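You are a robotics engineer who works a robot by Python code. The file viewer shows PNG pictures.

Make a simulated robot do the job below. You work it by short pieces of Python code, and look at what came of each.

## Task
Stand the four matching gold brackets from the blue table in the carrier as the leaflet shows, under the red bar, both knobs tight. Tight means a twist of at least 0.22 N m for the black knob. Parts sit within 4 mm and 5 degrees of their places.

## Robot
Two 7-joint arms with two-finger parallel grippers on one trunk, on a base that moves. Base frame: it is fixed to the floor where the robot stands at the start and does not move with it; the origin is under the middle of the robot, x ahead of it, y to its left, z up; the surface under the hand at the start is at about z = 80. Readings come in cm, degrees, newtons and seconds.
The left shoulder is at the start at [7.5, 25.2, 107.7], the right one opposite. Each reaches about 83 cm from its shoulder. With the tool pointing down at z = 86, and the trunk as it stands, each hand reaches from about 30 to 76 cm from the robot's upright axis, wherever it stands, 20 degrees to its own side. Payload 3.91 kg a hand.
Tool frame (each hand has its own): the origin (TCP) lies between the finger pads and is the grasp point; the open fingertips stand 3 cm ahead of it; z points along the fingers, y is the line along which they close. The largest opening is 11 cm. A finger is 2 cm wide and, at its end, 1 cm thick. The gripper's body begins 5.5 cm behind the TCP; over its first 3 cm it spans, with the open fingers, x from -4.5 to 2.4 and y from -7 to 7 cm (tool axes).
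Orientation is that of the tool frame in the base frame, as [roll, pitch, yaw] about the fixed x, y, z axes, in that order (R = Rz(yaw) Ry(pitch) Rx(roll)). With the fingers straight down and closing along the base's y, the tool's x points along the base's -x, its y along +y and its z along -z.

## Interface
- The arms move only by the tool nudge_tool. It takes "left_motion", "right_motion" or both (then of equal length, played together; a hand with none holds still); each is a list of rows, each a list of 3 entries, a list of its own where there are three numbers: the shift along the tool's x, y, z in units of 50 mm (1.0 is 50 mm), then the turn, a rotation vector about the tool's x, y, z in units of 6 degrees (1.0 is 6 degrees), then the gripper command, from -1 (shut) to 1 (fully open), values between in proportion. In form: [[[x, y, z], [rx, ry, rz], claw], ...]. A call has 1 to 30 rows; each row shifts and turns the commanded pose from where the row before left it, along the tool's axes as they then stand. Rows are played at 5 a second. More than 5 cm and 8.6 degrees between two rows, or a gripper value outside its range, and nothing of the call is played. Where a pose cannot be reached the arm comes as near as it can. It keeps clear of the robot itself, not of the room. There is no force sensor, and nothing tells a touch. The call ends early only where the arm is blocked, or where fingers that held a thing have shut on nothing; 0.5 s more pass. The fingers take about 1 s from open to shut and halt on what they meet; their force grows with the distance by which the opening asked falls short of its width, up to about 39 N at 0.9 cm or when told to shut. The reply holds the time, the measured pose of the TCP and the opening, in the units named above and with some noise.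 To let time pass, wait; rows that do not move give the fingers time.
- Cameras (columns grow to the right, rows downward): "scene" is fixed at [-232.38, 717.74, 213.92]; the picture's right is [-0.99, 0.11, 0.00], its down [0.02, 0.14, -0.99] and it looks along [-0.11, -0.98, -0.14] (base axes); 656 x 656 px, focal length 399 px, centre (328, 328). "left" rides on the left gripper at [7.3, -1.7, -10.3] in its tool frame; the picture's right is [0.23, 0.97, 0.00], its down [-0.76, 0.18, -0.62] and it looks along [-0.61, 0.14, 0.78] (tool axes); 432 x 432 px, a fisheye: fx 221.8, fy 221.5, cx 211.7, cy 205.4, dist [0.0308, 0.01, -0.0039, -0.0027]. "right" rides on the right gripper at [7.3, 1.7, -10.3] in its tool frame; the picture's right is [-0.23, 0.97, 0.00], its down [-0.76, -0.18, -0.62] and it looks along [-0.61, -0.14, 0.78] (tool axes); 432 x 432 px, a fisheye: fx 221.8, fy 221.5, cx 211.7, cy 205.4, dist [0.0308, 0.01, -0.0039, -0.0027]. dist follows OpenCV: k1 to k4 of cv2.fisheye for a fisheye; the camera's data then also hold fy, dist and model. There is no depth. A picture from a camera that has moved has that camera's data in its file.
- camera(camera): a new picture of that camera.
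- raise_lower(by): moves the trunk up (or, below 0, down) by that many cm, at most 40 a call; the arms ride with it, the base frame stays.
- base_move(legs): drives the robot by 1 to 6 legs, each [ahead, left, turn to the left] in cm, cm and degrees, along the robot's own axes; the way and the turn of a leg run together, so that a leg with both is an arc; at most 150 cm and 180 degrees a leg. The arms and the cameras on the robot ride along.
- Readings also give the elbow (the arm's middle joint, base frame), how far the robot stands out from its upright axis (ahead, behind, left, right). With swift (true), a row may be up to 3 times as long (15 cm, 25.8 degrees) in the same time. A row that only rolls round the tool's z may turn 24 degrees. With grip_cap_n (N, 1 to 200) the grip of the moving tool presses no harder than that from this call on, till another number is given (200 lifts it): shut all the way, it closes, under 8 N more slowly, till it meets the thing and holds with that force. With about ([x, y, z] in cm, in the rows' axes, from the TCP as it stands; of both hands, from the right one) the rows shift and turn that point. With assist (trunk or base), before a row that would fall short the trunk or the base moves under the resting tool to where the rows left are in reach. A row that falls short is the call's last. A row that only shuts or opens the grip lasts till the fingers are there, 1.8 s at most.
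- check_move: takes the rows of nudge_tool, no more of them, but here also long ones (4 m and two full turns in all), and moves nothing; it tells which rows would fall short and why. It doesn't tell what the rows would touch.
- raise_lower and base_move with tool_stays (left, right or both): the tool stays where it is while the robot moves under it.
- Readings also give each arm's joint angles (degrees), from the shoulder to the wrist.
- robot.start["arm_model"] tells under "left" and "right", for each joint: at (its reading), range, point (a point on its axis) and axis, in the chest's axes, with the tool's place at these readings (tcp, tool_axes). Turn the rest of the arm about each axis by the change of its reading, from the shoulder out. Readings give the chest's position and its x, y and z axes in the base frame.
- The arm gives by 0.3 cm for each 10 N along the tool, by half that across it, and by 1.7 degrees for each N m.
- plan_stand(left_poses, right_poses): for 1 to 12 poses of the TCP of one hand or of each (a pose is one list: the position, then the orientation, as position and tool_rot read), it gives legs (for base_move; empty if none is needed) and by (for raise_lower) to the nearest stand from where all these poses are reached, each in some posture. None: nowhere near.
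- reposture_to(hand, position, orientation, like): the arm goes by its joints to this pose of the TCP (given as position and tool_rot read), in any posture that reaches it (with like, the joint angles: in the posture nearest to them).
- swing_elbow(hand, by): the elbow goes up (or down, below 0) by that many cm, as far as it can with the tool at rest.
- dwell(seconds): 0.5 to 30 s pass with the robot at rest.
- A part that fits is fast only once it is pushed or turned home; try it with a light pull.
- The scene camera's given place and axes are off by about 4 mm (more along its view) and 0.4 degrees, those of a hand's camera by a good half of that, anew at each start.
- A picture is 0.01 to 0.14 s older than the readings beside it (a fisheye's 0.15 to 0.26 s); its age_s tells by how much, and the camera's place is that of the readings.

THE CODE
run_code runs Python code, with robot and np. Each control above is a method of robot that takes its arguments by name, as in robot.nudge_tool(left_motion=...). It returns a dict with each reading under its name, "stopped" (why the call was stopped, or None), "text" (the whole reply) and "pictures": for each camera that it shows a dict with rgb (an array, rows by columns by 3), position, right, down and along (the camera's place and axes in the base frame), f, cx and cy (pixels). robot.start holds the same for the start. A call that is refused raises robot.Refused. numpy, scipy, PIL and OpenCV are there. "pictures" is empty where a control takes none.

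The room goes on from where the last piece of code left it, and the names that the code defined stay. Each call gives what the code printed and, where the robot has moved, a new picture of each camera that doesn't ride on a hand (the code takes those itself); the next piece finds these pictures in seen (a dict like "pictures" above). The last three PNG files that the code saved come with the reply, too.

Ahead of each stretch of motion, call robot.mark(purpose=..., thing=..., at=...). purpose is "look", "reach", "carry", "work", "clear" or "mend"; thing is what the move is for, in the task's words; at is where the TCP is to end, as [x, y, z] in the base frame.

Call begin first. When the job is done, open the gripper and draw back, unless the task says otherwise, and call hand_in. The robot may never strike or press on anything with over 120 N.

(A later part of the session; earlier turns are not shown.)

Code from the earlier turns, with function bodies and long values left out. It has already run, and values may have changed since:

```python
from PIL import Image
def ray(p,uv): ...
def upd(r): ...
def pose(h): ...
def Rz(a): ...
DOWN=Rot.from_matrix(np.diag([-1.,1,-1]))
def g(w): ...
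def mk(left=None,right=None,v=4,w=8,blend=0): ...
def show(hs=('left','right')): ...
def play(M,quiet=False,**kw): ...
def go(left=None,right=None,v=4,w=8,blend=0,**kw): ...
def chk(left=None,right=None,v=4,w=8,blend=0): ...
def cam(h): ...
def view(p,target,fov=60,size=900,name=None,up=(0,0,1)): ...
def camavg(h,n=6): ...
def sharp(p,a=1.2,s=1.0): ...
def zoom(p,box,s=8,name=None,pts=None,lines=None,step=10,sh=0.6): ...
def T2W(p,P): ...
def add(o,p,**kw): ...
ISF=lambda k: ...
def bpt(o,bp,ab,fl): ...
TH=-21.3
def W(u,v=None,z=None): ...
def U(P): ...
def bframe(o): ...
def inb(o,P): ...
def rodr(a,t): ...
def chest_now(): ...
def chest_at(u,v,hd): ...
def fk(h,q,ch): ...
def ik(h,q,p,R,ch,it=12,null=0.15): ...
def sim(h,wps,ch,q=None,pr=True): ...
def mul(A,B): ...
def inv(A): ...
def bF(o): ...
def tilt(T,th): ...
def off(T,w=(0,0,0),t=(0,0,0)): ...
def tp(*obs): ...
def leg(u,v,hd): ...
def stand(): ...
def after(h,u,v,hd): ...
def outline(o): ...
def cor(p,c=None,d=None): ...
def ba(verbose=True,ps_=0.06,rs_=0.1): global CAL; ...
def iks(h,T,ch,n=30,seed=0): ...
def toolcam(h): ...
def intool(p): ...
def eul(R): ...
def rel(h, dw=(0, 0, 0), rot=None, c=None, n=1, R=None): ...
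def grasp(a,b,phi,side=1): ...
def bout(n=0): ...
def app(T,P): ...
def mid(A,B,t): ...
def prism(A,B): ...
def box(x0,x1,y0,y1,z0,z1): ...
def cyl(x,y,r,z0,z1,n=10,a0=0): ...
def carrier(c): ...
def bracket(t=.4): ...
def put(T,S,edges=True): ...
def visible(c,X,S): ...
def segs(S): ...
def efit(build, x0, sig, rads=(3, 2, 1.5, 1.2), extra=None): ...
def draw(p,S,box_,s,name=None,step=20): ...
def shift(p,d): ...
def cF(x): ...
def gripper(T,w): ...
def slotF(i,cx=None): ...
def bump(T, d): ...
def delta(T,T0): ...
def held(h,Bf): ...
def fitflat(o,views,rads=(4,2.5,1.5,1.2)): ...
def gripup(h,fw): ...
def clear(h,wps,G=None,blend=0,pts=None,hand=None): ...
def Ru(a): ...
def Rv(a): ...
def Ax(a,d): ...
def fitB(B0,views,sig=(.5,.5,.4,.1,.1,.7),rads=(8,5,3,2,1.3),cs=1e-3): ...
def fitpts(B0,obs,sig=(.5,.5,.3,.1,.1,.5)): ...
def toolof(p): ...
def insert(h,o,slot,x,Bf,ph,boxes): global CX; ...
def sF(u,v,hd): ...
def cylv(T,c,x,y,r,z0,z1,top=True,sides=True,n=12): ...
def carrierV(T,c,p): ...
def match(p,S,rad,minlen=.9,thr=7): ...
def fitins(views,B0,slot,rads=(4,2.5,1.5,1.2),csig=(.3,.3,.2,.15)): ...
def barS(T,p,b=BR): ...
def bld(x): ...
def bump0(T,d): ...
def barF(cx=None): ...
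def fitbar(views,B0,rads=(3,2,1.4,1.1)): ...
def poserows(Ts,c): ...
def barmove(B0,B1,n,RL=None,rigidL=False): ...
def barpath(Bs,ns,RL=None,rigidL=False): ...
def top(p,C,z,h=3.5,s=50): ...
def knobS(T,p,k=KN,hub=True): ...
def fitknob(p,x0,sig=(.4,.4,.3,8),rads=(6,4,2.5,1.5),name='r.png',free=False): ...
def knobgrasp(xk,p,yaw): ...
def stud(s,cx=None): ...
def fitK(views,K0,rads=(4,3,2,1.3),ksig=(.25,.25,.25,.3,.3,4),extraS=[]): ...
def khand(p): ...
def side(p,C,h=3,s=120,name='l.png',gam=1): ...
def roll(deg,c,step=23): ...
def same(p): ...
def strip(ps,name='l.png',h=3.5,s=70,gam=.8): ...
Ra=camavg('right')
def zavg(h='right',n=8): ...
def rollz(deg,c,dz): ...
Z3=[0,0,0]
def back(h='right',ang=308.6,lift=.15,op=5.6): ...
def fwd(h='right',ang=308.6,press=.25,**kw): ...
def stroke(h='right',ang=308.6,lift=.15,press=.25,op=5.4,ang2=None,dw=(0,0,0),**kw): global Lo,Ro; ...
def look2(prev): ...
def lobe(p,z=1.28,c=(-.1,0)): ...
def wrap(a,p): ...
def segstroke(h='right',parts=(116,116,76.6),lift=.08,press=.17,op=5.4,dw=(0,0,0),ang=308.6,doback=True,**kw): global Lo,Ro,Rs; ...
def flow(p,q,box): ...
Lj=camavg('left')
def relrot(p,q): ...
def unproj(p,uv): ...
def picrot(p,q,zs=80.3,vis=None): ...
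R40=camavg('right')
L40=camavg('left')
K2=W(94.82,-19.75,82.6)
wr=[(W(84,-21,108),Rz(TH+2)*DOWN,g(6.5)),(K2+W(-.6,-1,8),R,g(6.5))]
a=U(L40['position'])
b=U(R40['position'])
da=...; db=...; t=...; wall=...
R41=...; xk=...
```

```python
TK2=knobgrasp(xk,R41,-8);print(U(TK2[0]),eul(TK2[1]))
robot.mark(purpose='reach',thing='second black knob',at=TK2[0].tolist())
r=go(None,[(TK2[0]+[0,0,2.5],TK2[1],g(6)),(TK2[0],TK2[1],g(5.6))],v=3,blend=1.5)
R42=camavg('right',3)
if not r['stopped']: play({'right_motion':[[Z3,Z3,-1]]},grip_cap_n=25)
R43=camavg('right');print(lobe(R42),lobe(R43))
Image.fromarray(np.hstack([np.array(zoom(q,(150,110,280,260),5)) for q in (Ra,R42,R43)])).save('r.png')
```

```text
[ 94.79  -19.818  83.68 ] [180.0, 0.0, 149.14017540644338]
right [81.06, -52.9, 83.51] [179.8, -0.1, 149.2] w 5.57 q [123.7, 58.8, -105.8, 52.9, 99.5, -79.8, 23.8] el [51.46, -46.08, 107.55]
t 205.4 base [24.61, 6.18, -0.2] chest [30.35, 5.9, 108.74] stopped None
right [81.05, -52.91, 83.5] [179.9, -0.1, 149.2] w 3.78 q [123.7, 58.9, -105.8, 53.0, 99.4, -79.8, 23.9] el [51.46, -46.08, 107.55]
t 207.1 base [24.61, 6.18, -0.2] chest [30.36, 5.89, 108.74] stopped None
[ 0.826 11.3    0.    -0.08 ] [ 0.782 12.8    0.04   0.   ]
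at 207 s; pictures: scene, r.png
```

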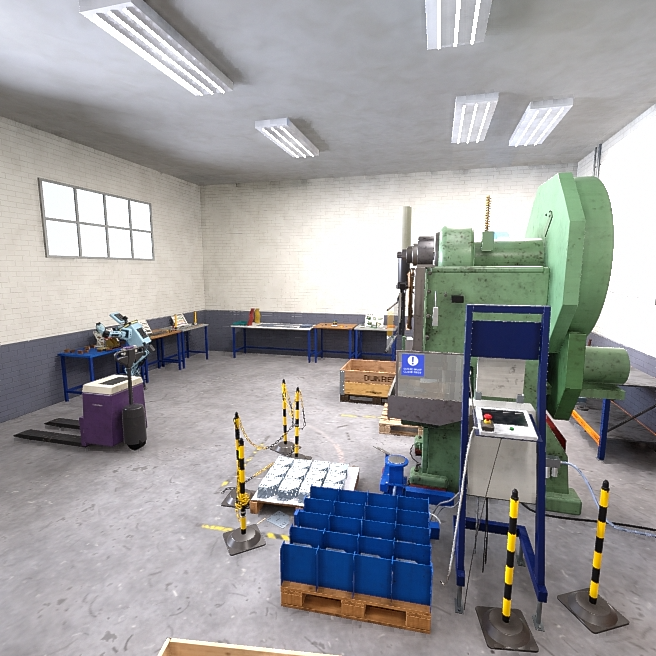

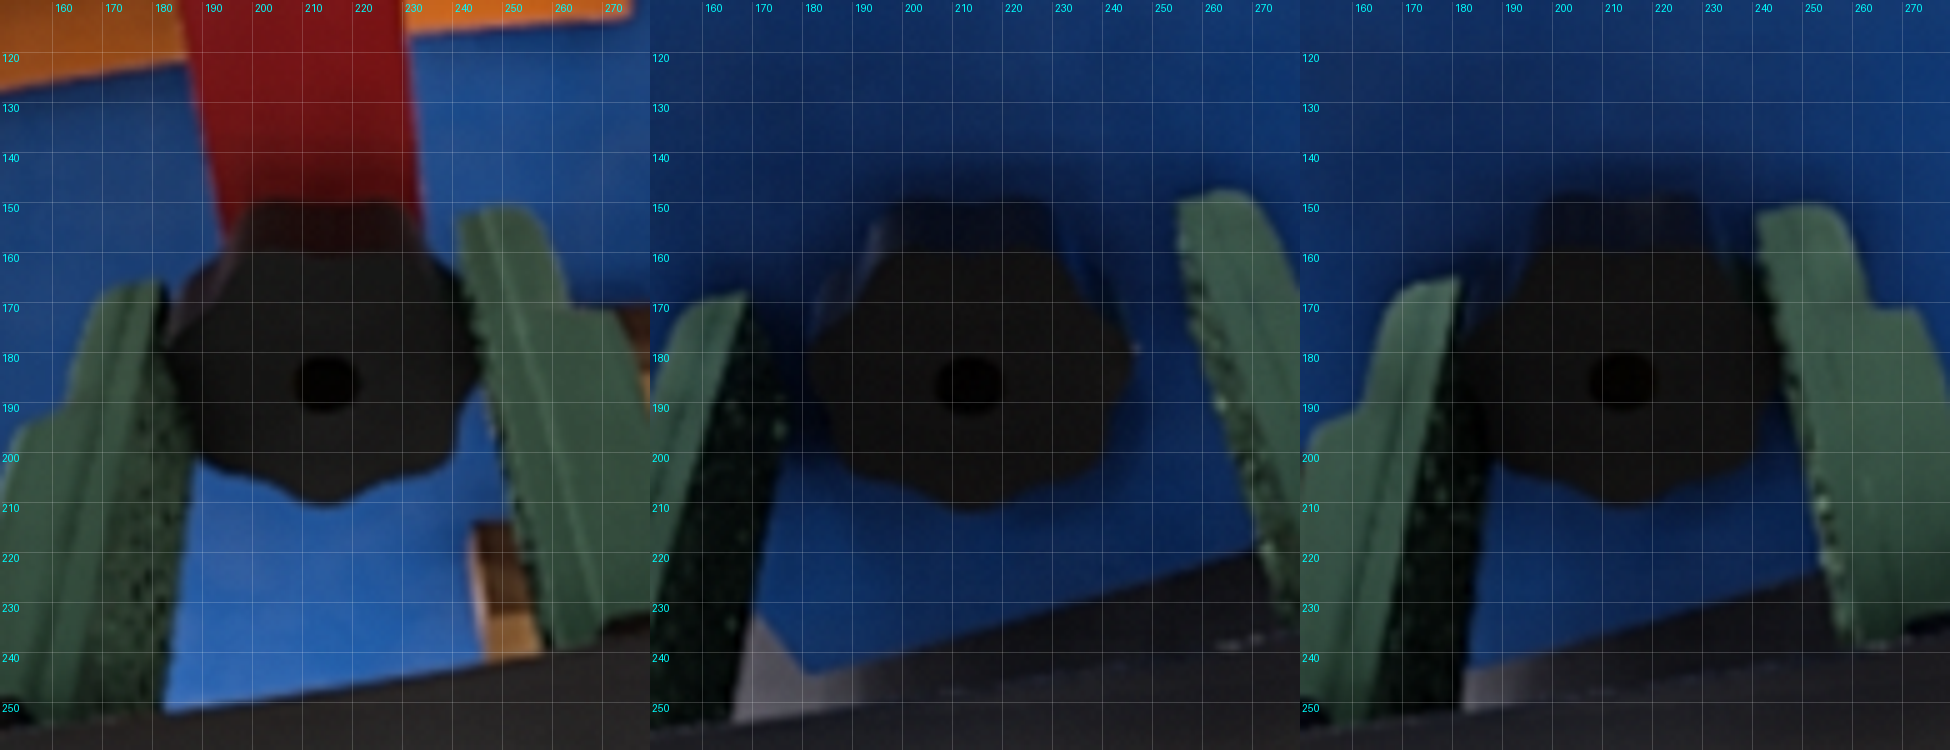

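```python
S2=(4.6,55.1,-8.1);cur=stand();pR,RR=pose('right');st=stud(1);print(U(st))
Thov=mul(mul(sF(*cur),inv(sF(*S2))),(np.r_[st[:2],108.5],Rz(TH+222)*DOWN))
wr=[(pR+W(-.3,-.3,3),RR),(W(92,-21,92),Rz(TH+10)*DOWN),(W(78,-21,106),Rz(TH+85)*DOWN),(W(71,2,109),Rz(TH+165)*DOWN),Thov]
sim('right',wr,chest_now());clear('right',wr,blend=4);M=mk(None,wr,4,8.4,4);print(len(M['right_motion']))
txt=robot.check_move(**mk(None,wr,6,13,4))['text'];print(txt)
```

```text
[ 53.716  46.819 100.549]
r q [ 127.   61. -104.   56.   98.  -83.   25.] err 0.0/0.0 elbow [ 64. -26. 109.] wrist [ 94. -20. 105.] minz 108
r q [ 132.   67. -100.   65.   94.  -91.    9.] err 0.0/0.0 elbow [ 62. -28. 110.] wrist [ 92. -21. 111.] minz 109
r q [ 163.   83. -105.   97.   98. -115.  -49.] err 0.0/0.0 elbow [ 54. -35. 112.] wrist [ 78. -21. 125.] minz 110
r q [ 149.   60.  -87.  112.  114. -109.  -87.] err 0.0/0.0 elbow [ 63. -26. 117.] wrist [ 71.   2. 128.] minz 112
r q [ 142.   11.  -84.   81.  109. -102. -157.] err 0.0/0.0 elbow [ 67.   2. 120.] wrist [ 68.  31. 127.] minz 117
{'hand': {'postL': 19.3, 'postR': 15.7, 'leaf': 2.0, 'placed': 9.9, 'zmin': 80.5, 'umax': 100.5}}
33
every row is in reach
at 207 s; pictures: scene
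```

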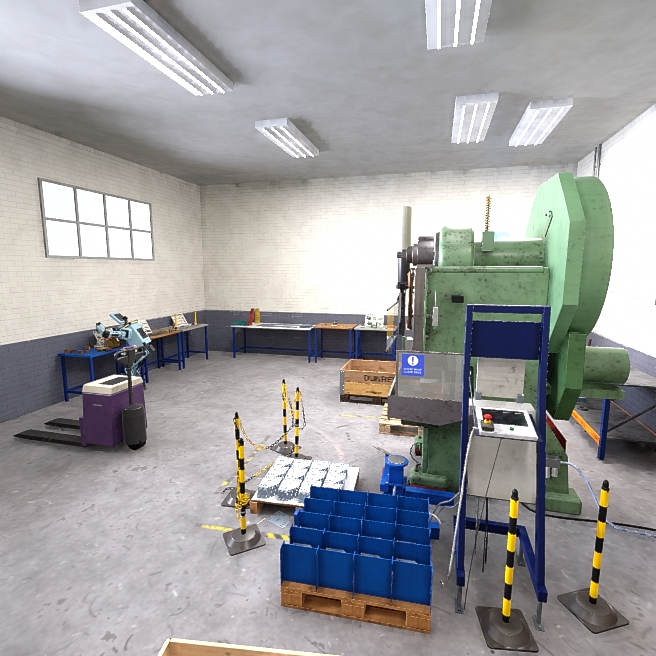

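```python
Thov=mul(mul(sF(*cur),inv(sF(*S2))),(np.r_[st[:2],109.5]+W(0,-5,0),Rz(TH+190)*DOWN))
wr=[(pR+W(-.3,-.4,3),RR),(W(92,-21.5,92),Rz(TH+8)*DOWN),(W(78,-21.5,106),Rz(TH+75)*DOWN),(W(71,2,109.5),Rz(TH+150)*DOWN),Thov]
clear('right',wr,blend=4);M=mk(None,wr,4,8.4,4);print(len(M['right_motion']))
robot.mark(purpose='carry',thing='second black knob',at=Thov[0].tolist())
r=play(M)
if not r['stopped']:
    robot.mark(purpose='carry',thing='second black knob',at=after('right',*S2))
    r=upd(robot.base_move(legs=[leg(*S2)]));show();print(stand())
R44=camavg('right');L44=camavg('left')
Image.fromarray(np.hstack([L44['rgb'],R44['rgb']])).resize((1728,864),Image.BICUBIC).save('r.png')
```

```text
{'hand': {'postL': 23.9, 'postR': 17.7, 'leaf': 2.5, 'placed': 12.3, 'zmin': 80.5, 'umax': 100.5}}
29
right [75.13, -0.14, 109.6] [179.7, 0.1, 18.1] w 3.78 q [144.7, 17.7, -86.5, 83.5, 111.1, -103.0, -129.5] el [61.87, -26.97, 120.82]
t 213.4 base [24.61, 6.18, -0.2] chest [30.23, 5.95, 108.71] stopped None
left [73.44, 46.05, 110.85] [179.9, 45.0, 69.1] w 10.96 q [131.1, 63.6, -71.3, 113.3, 126.3, -72.9, -27.2] el [71.54, 85.73, 111.47]
right [65.86, 21.03, 109.46] [179.6, 0.0, -10.7] w 3.78 q [144.7, 17.7, -86.5, 83.5, 111.1, -102.9, -129.4] el [41.48, 4.4, 120.54]
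t 217.9 base [24.65, 50.38, -29.1] chest [29.43, 47.95, 108.7] stopped None
[ 4.666 55.893 -7.8  ]
at 218 s; pictures: scene, r.png
```

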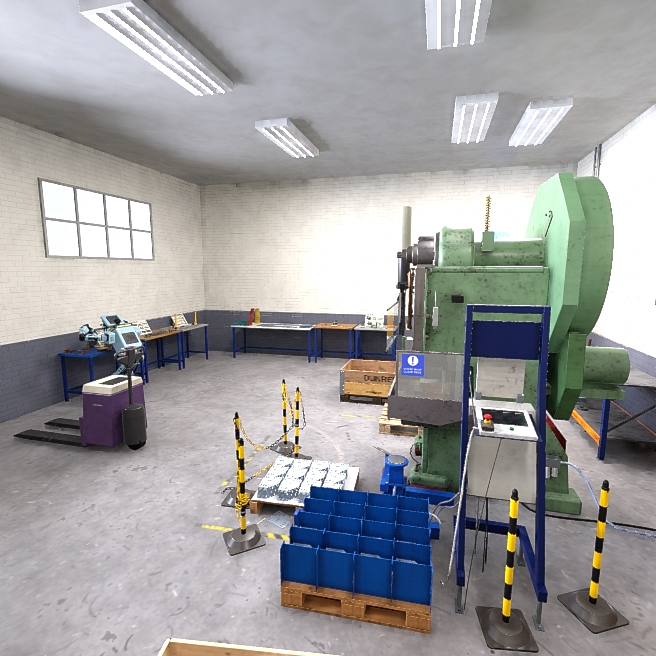

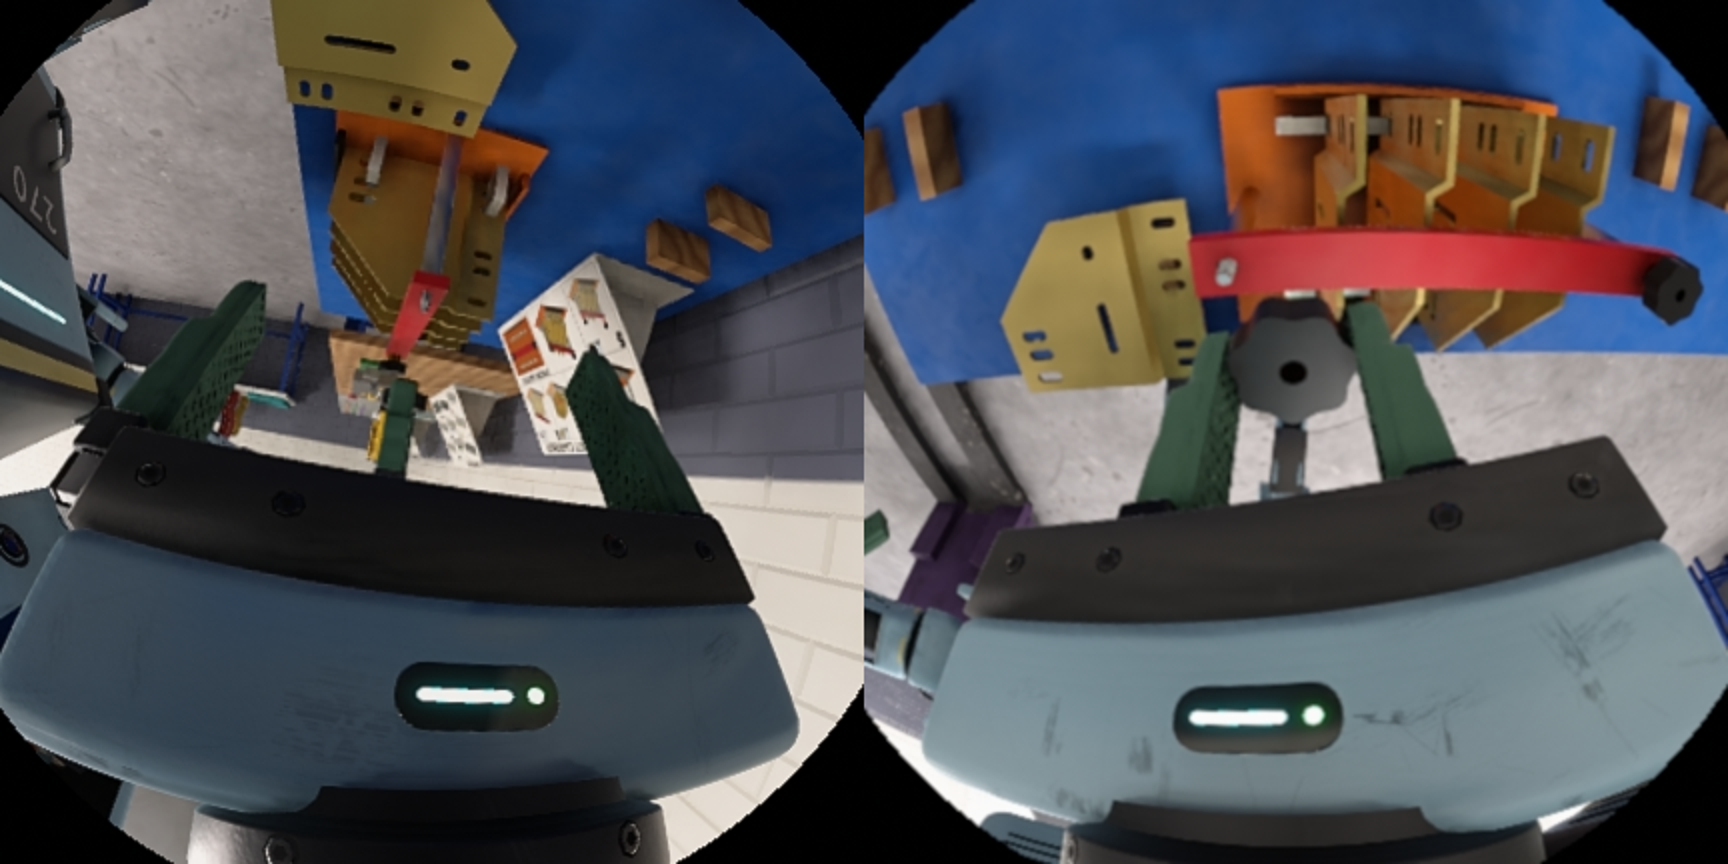

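```python
x,K,V,d=fitK([R44,L44],khand(R44))
print('knob in tool',app(inv(toolof(V[0][0])),K[0]),'stud tip in tool',app(inv(toolof(V[0][0])),stud(1,x)),app(inv(toolof(R44)),stud(1,x)))
draw(*V[0],(140,90,280,220),7,'r.png');draw(*V[1],(170,120,260,220),9,'l.png')
```

```text
n [586, 561] cost/n 0.067
carrier [52.354 34.064 80.817 -0.008] corr [ 0.168  0.049  0.273  0.051  0.012 -0.539] bar [-0.029  0.     0.165] cams [-0.044 -0.037  0.051 -0.173  0.034  0.178 -0.053  0.021  0.014 -0.165 -0.175 -0.045]
hub bottom - stud tip [-0.073 -3.067  5.502]
knob in tool [0.123 0.024 0.986] stud tip in tool [ 0.787 -3.057  8.906] [ 0.737 -3.083  8.953]
at 218 s; pictures: r.png, l.png
```

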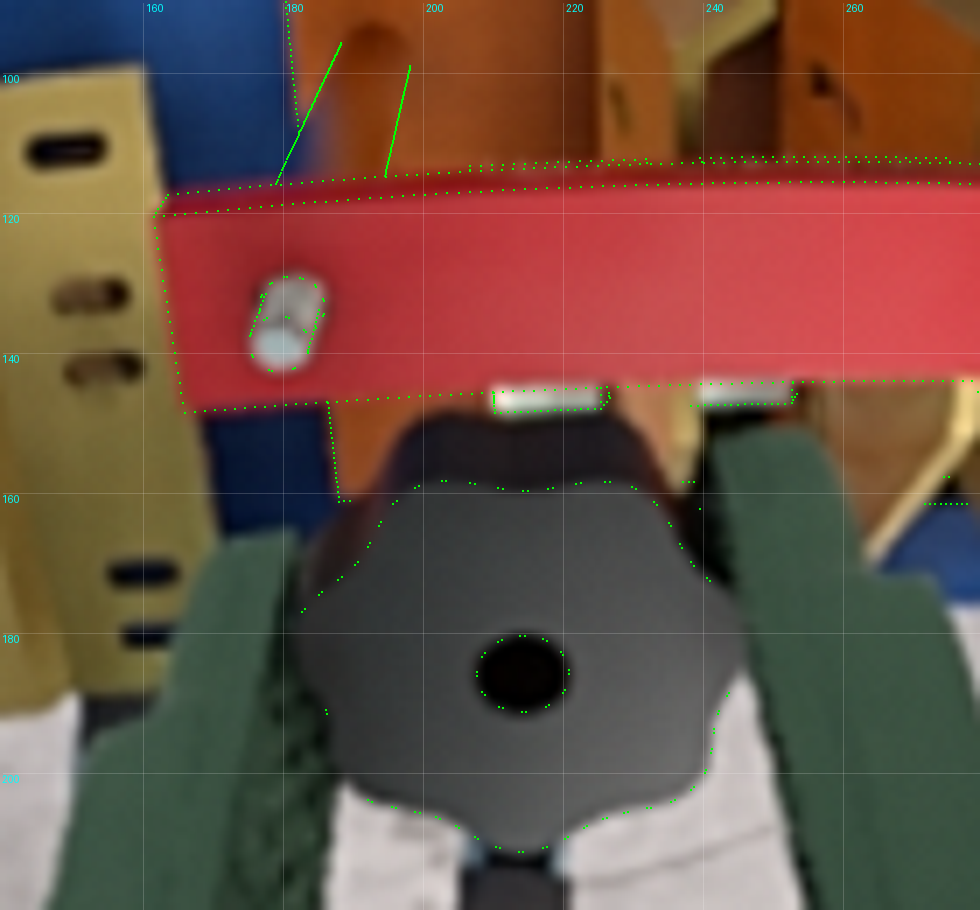

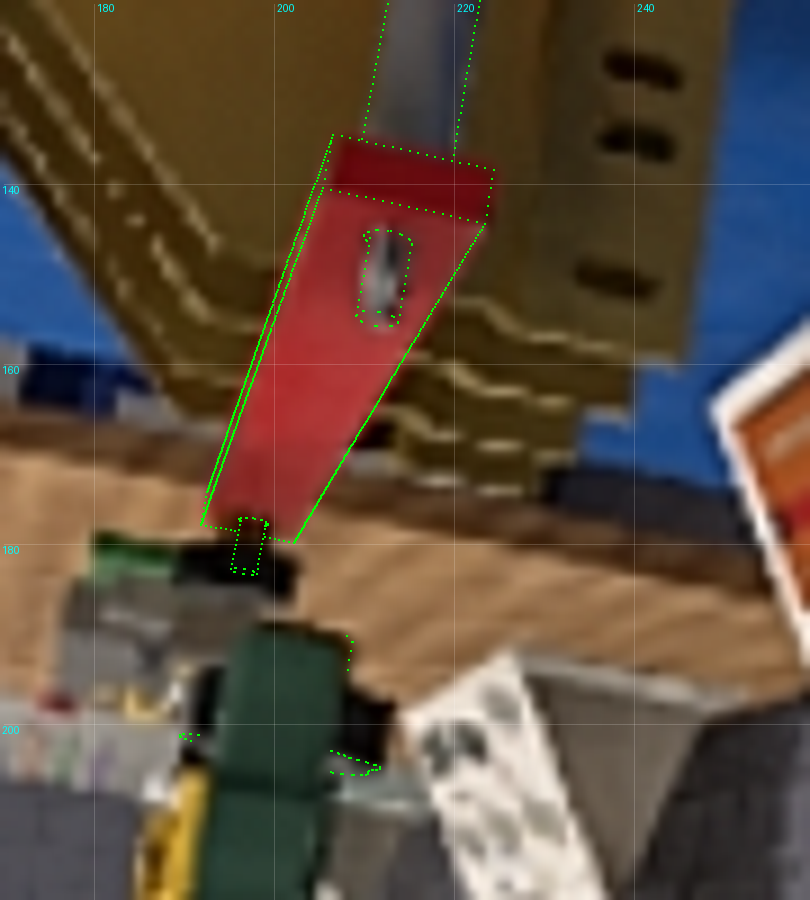

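```python
KIN=np.array([.05,0,1.1]);sp=app(pose('right'),np.array([.77,-3.06,8.92]));R=Rz(TH+222)*DOWN
P=sp+[0,0,.5]-R.apply(KIN+[0,0,2.45])
robot.mark(purpose='carry',thing='second black knob',at=(P-[0,0,1.8]).tolist())
go(None,[(P+[0,0,1.5],Rz(TH+217)*DOWN),(P,R)],v=3,w=7,blend=1)
R45=camavg('right');L45=camavg('left')
x,K,V,d=fitK([R45,L45],khand(R45))
print('knob in tool',app(inv(toolof(V[0][0])),K[0]),'stud tip in tool',app(inv(toolof(V[0][0])),stud(1,x)),app(inv(toolof(R45)),stud(1,x)))
draw(*V[0],(140,90,280,220),7,'r.png');side(V[1][0],stud(1,x),3.5,120,'l.png',.8)
```

```text
right [67.15, 24.09, 104.41] [180.0, 0.3, 20.5] w 3.78 q [138.3, 14.8, -85.6, 86.2, 106.0, -99.8, -156.0] el [43.67, 5.03, 117.19]
t 219.5 base [24.65, 50.4, -29.1] chest [29.37, 48.05, 108.68] stopped None
n [488, 410] cost/n 0.055
carrier [52.302 34.262 80.859  0.081] corr [ 0.035  0.066  0.122  0.041 -0.05  -0.402] bar [-0.028  0.003  0.17 ] cams [-0.    -0.052  0.071 -0.269 -0.212  0.08  -0.027  0.063 -0.007 -0.183 -0.078 -0.075]
hub bottom - stud tip [-0.004 -0.104  0.476]
knob in tool [0.164 0.034 0.924] stud tip in tool [ 0.258 -0.042  3.85 ] [ 0.202 -0.11   3.903]
picture right = [-0.994 -0.111  0.   ]
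at 219 s; pictures: scene, r.png, l.png
```

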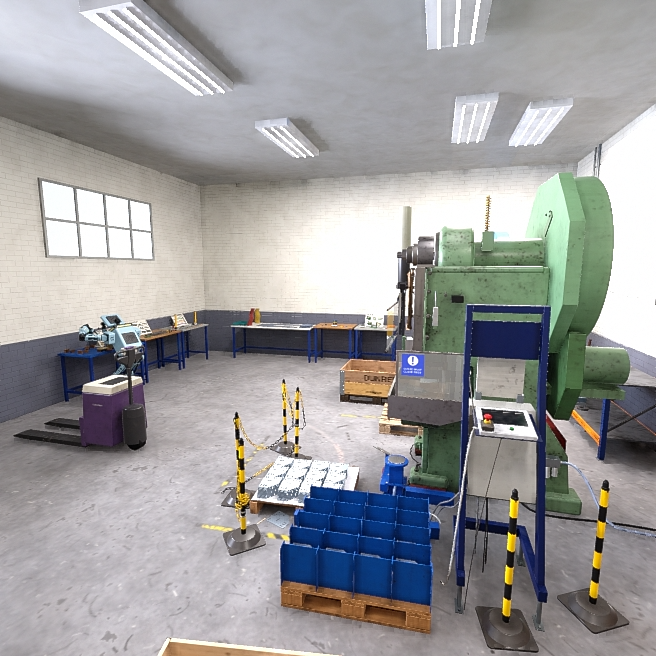

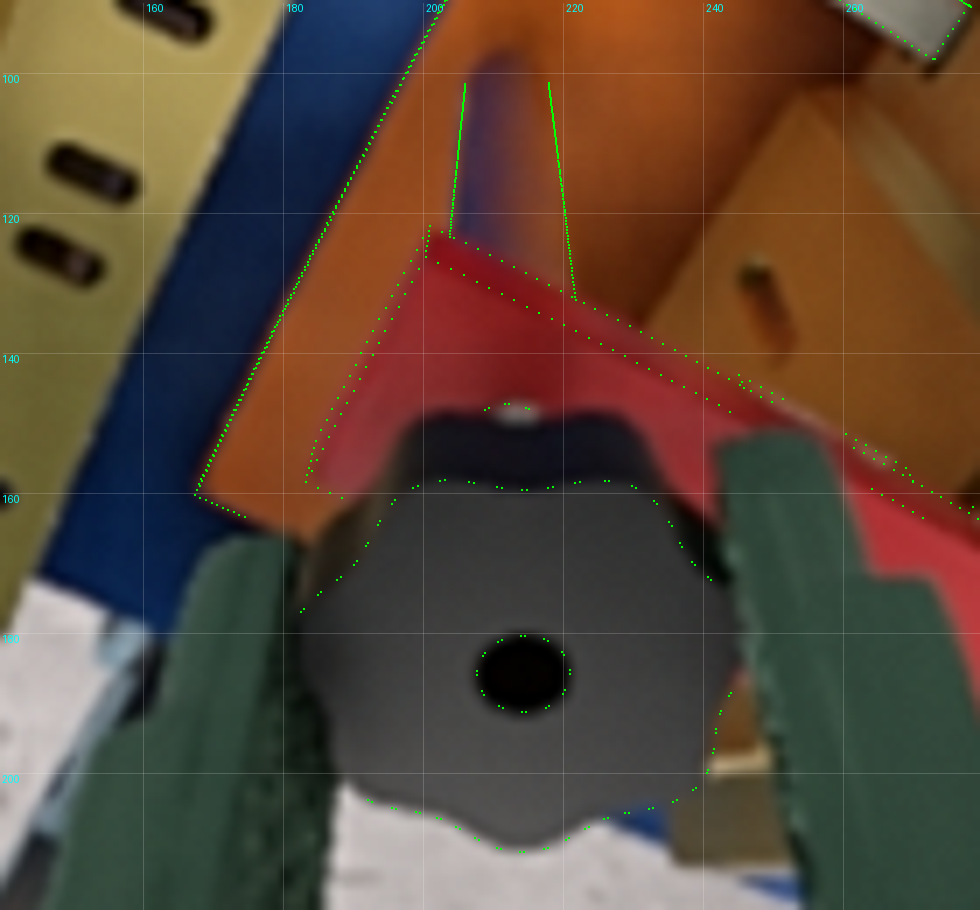

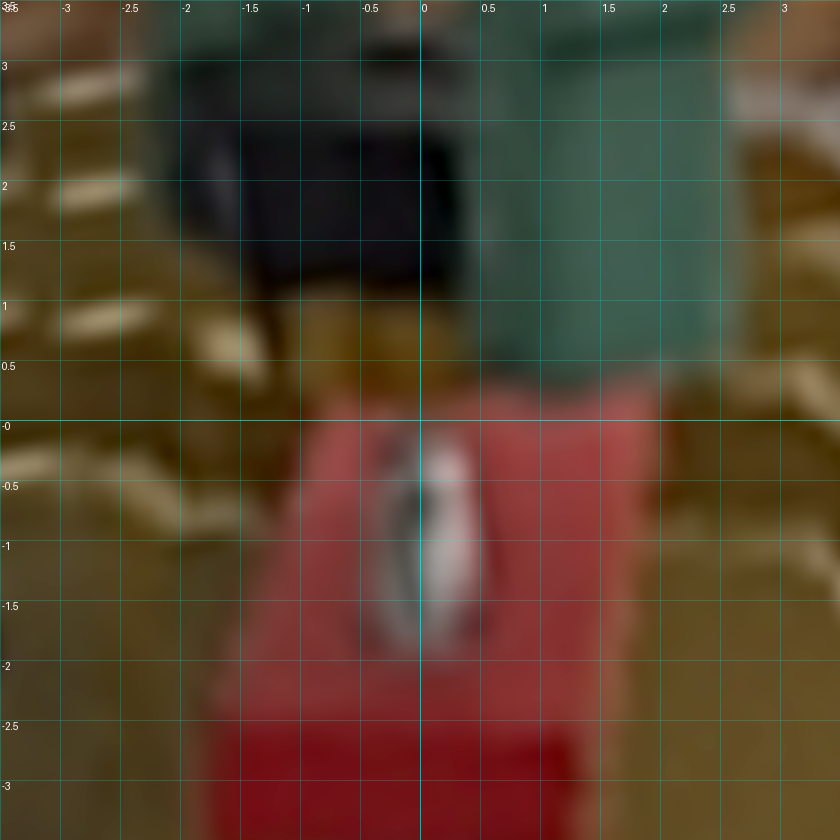

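```python
lcam=V[1][0]; C0=stud(1,x)
z0=pose('right')[0][2]
play({'right_motion':rel('right',(-.07,.04,-.3))+rel('right',(0,0,-.7),n=2)})
R46=camavg('right',3);L46=camavg('left',3);f=flow(R45,R46,(200,174,228,198));print(f,z0-pose('right')[0][2])
if np.linalg.norm(f)<.6 and z0-pose('right')[0][2]>.8:
    play({'right_motion':rel('right',(0,0,-.8),n=2)});print(z0-pose('right')[0][2])
R47=camavg('right');L47=camavg('left');print(flow(R45,R47,(200,174,228,198)))
strip([L45,L46,L47],h=3.5,s=85)
```

```text
right [67.07, 23.99, 103.45] [180.0, 0.3, 20.4] w 3.78 q [137.3, 15.1, -85.9, 87.2, 105.2, -99.0, -155.5] el [43.86, 5.03, 117.32]
t 220.3 base [24.65, 50.4, -29.1] chest [29.37, 48.05, 108.68] stopped None
[ 0.004 -0.022] 0.9599999999999937
right [66.96, 23.77, 102.95] [179.9, 0.2, 20.4] w 3.78 q [136.7, 15.2, -86.1, 87.7, 104.5, -98.5, -155.3] el [43.49, 4.63, 116.75]
t 221.0 base [24.65, 50.4, -29.1] chest [29.34, 48.04, 108.68] stopped None
1.4599999999999937
[ 0.037 -0.029]
picture right = [-0.994 -0.111  0.   ]
picture right = [-0.994 -0.111  0.   ]
picture right = [-0.994 -0.111  0.   ]
at 221 s; pictures: scene, l.png
```

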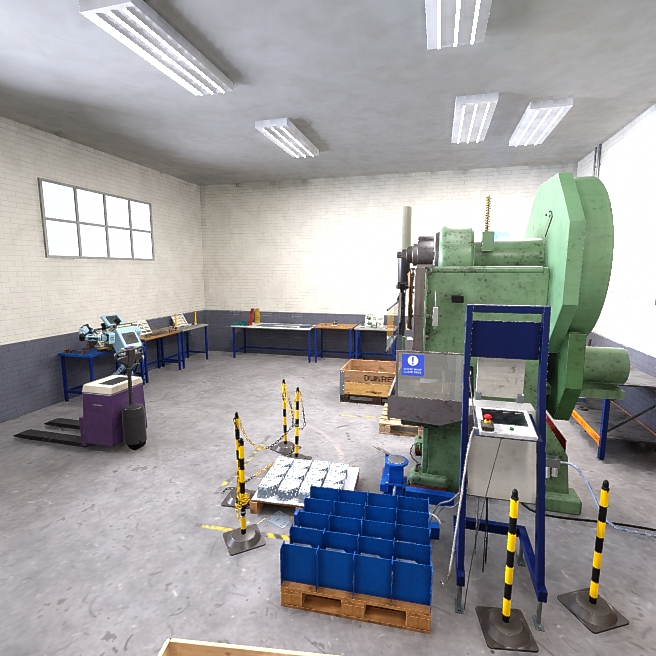

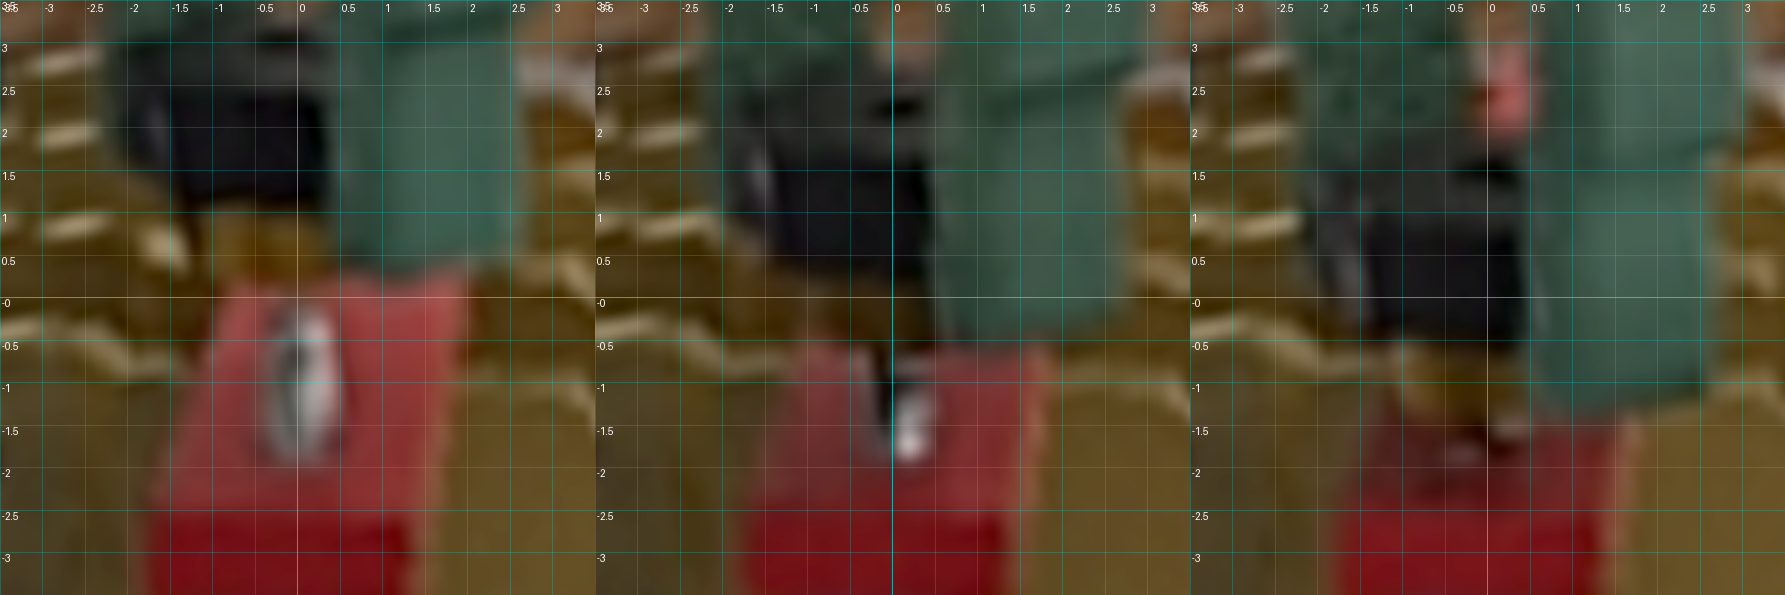

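```python
robot.mark(purpose='work',thing='black knob on the left post',at=(pose('right')[0]-[0,0,.4]).tolist())
play({'right_motion':rollz(308.6,-1,.25)},grip_cap_n=20);print(U(pose('right')[0]))
R48=camavg('right');L48=camavg('left');print(flow(R45,R48,(200,174,228,198)),lobe(R47,1.0,(.1,0)),lobe(R48,1.0,(.1,0)))
strip([L47,L48],h=3,s=110)
x,K,V,d=fitK([R48,L48],khand(R48));draw(*V[0],(140,90,280,220),6,'r.png')
```

```text
right [67.0, 23.85, 102.71] [179.8, 0.1, 72.1] w 3.78 q [155.6, 12.4, -111.9, 87.8, 124.3, -80.0, 144.7] el [41.06, 7.49, 125.37]
t 224.4 base [24.65, 50.4, -29.1] chest [29.34, 48.07, 108.65] stopped None
[ 53.76   46.559 102.71 ]
[-0.004 -0.141] [ 0.801 13.3    0.04   0.04 ] [ 0.718 13.3    0.04   0.04 ]
picture right = [-0.994 -0.111  0.   ]
picture right = [-0.994 -0.111  0.   ]
n [199, 443] cost/n 0.073
carrier [52.144 34.318 80.752 -0.281] corr [0.061 0.042 0.071 0.022 0.009 0.152] bar [-0.032 -0.008 -0.061] cams [ 0.031  0.005  0.004 -0.007  0.096 -0.201 -0.036  0.006 -0.009 -0.024 -0.125 -0.128]
hub bottom - stud tip [ 0.421 -0.107 -1.301]
at 224 s; pictures: scene, l.png, r.png
```

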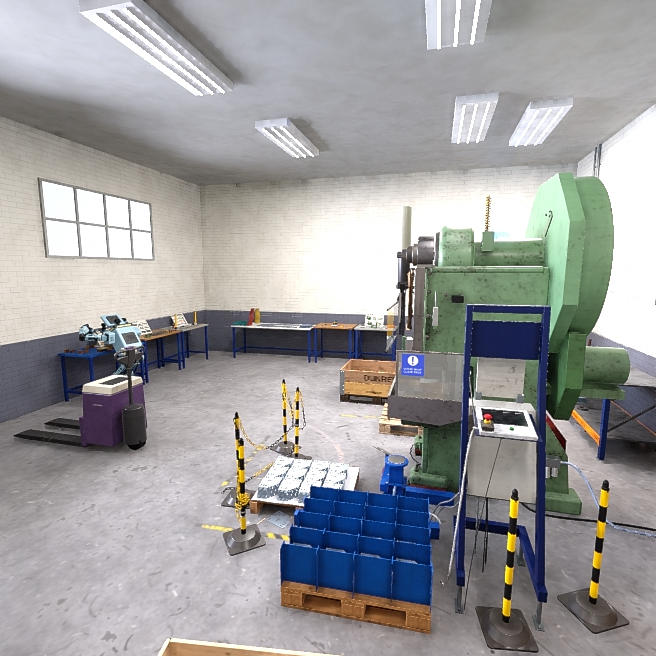

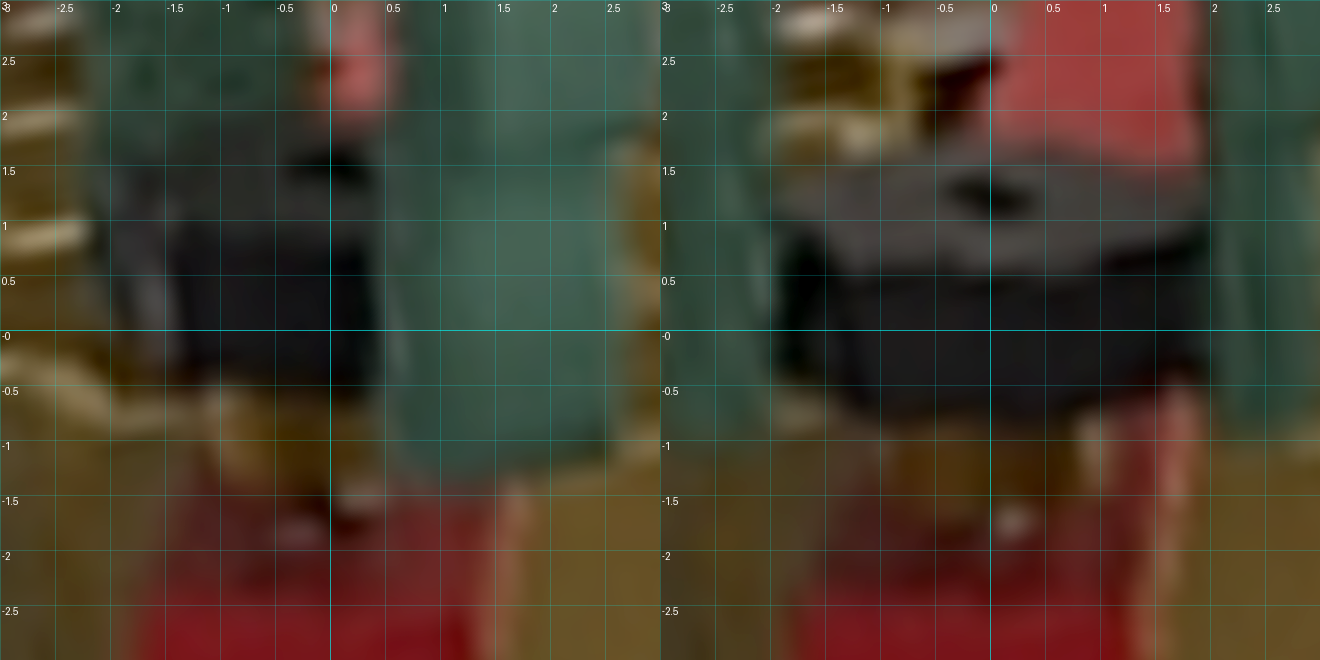

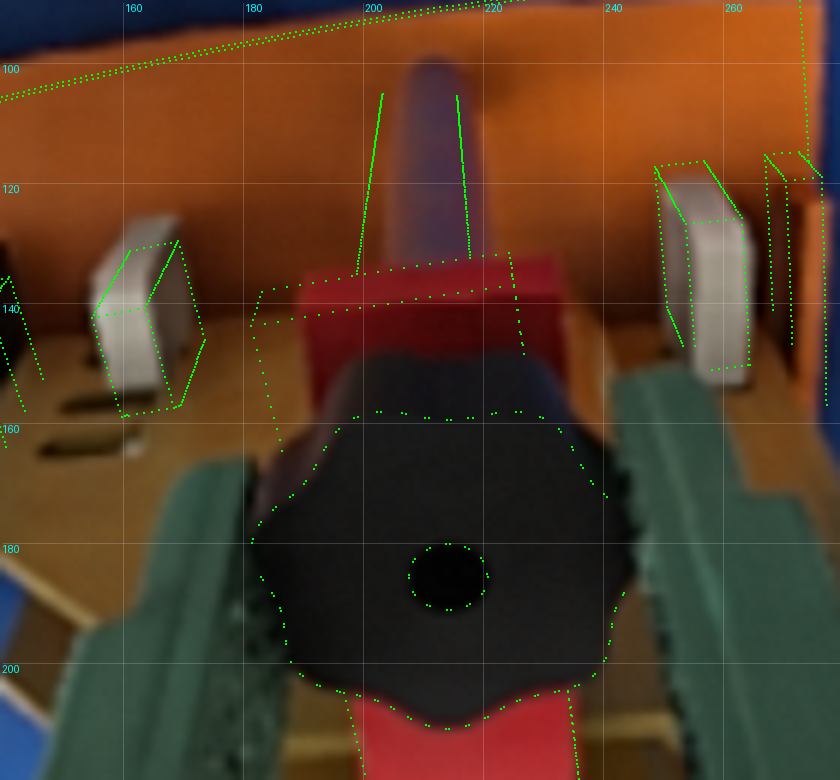

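```python
robot.mark(purpose='work',thing='black knob on the left post',at=[67.0,23.85,102.8])
stroke(lift=.35,press=.22);L49,R49=look2(L48);print(lobe(Ro),lobe(R49))
```

```text
back [ 53.927  46.624 102.96 ] [179.8, 0.4, 20.9] -155.2
right [67.13, 23.99, 102.77] [-179.9, -0.1, 72.0] w 3.76 q [154.1, 13.0, -109.6, 87.5, 122.8, -81.7, 145.6] el [41.38, 7.03, 124.36]
t 232.6 base [24.66, 50.4, -29.1] chest [29.4, 47.84, 108.67] stopped None
[ 53.83   46.736 102.77 ]
picture right = [-0.994 -0.111  0.   ]
picture right = [-0.994 -0.111  0.   ]
picture right = [-0.994 -0.111  0.   ]
[ 0.8   9.8   0.08 -0.04] [ 0.744 13.3    0.08   0.04 ]
at 233 s; pictures: scene, l.png, r.png
```

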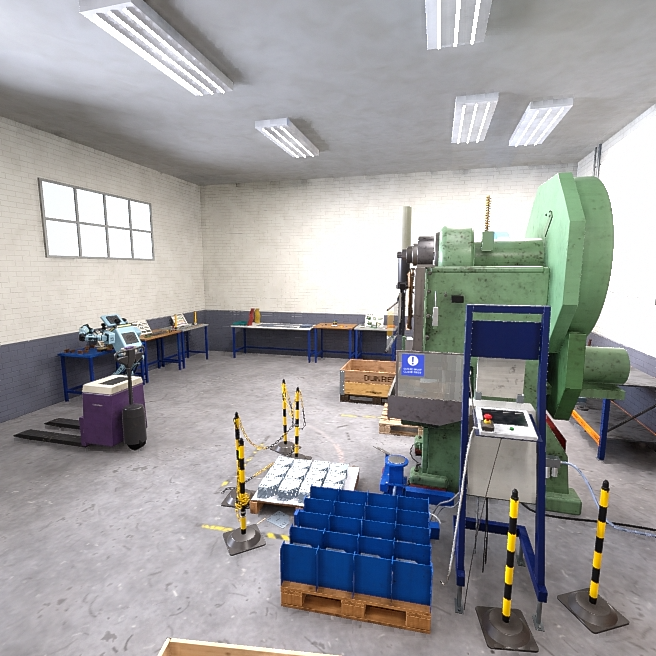

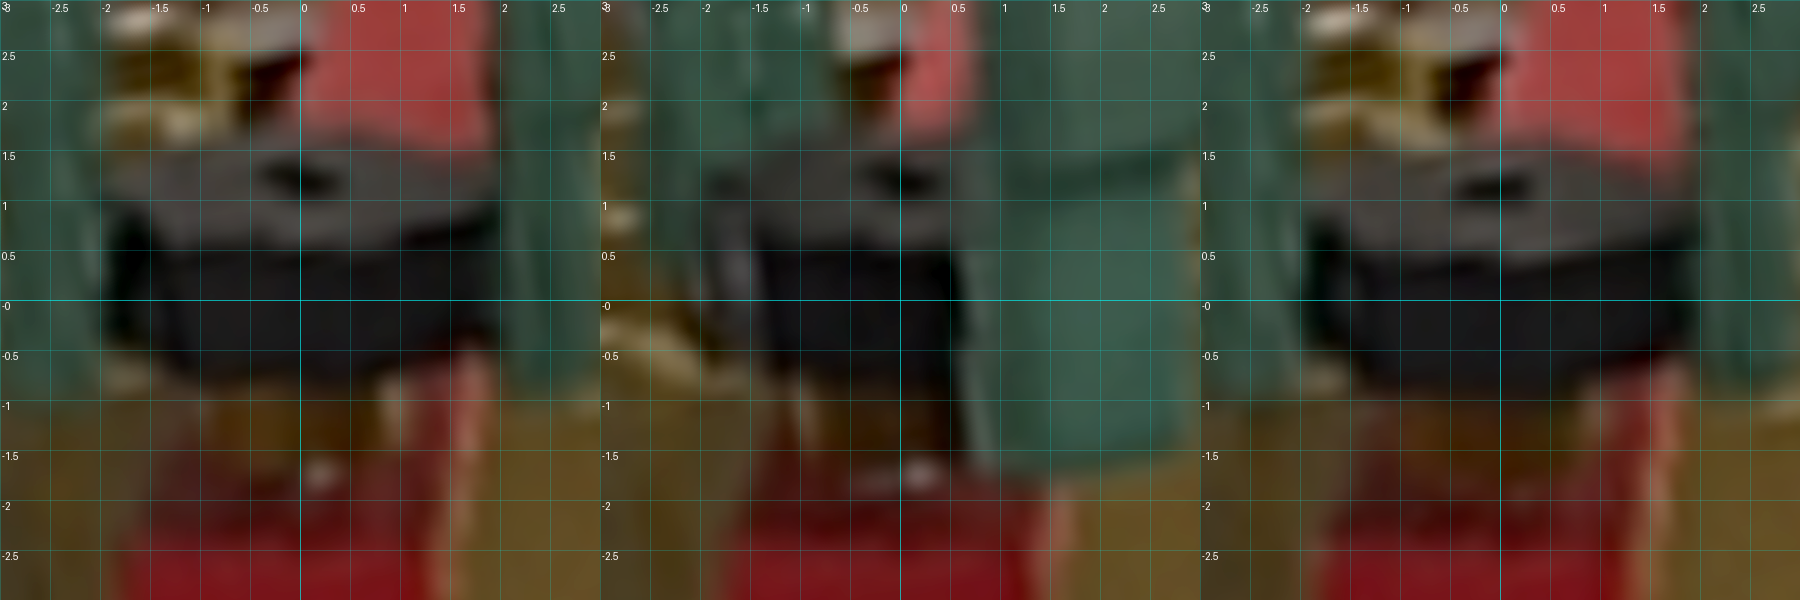

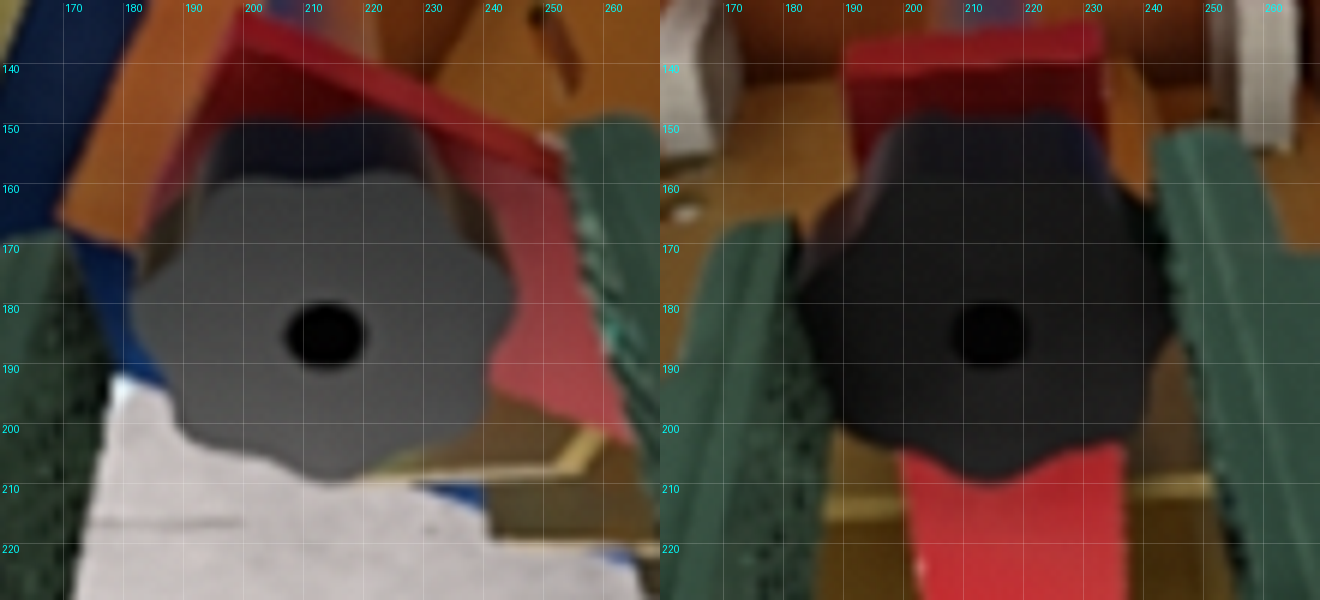

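```python
robot.mark(purpose='work',thing='black knob on the left post',at=[67.1,23.9,102.5])
stroke(lift=.1,press=.19);L50=camavg('left');R50=camavg('right',3);print(lobe(Ro),lobe(R50))
s=segstroke(parts=(180,128.6),lift=.1,press=.19);print(s)
L51,R51=look2(L49)
```

```text
back [ 53.886  46.565 102.83 ] [-179.9, 0.1, 20.7] -155.0
right [67.11, 23.99, 102.62] [-179.9, -0.1, 72.1] w 3.73 q [153.5, 13.2, -109.0, 87.7, 122.1, -81.8, 145.8] el [41.6, 6.94, 124.44]
t 240.9 base [24.65, 50.4, -29.1] chest [29.49, 48.03, 108.77] stopped None
[ 53.811  46.729 102.62 ]
[ 0.717  6.8    0.04  -0.12 ] [ 0.754 13.3    0.08   0.04 ]
back [ 53.829  46.822 102.73 ] [179.9, 0.3, 20.8] -155.0
phase 13.3
180 phase [ 0.84 14.8  -0.04  0.  ] yaw lag -0.2 w 3.79 [ 53.703  46.622 102.62 ] j7 23.0 t 248.0
128.6 phase [ 0.739 12.8   -0.04   0.   ] yaw lag -0.2 w 3.79 [ 53.775  46.822 102.5  ] j7 146.7 t 249.8
False
picture right = [-0.994 -0.111  0.   ]
picture right = [-0.994 -0.111  0.   ]
picture right = [-0.994 -0.111  0.   ]
at 250 s; pictures: scene, l.png, r.png
```

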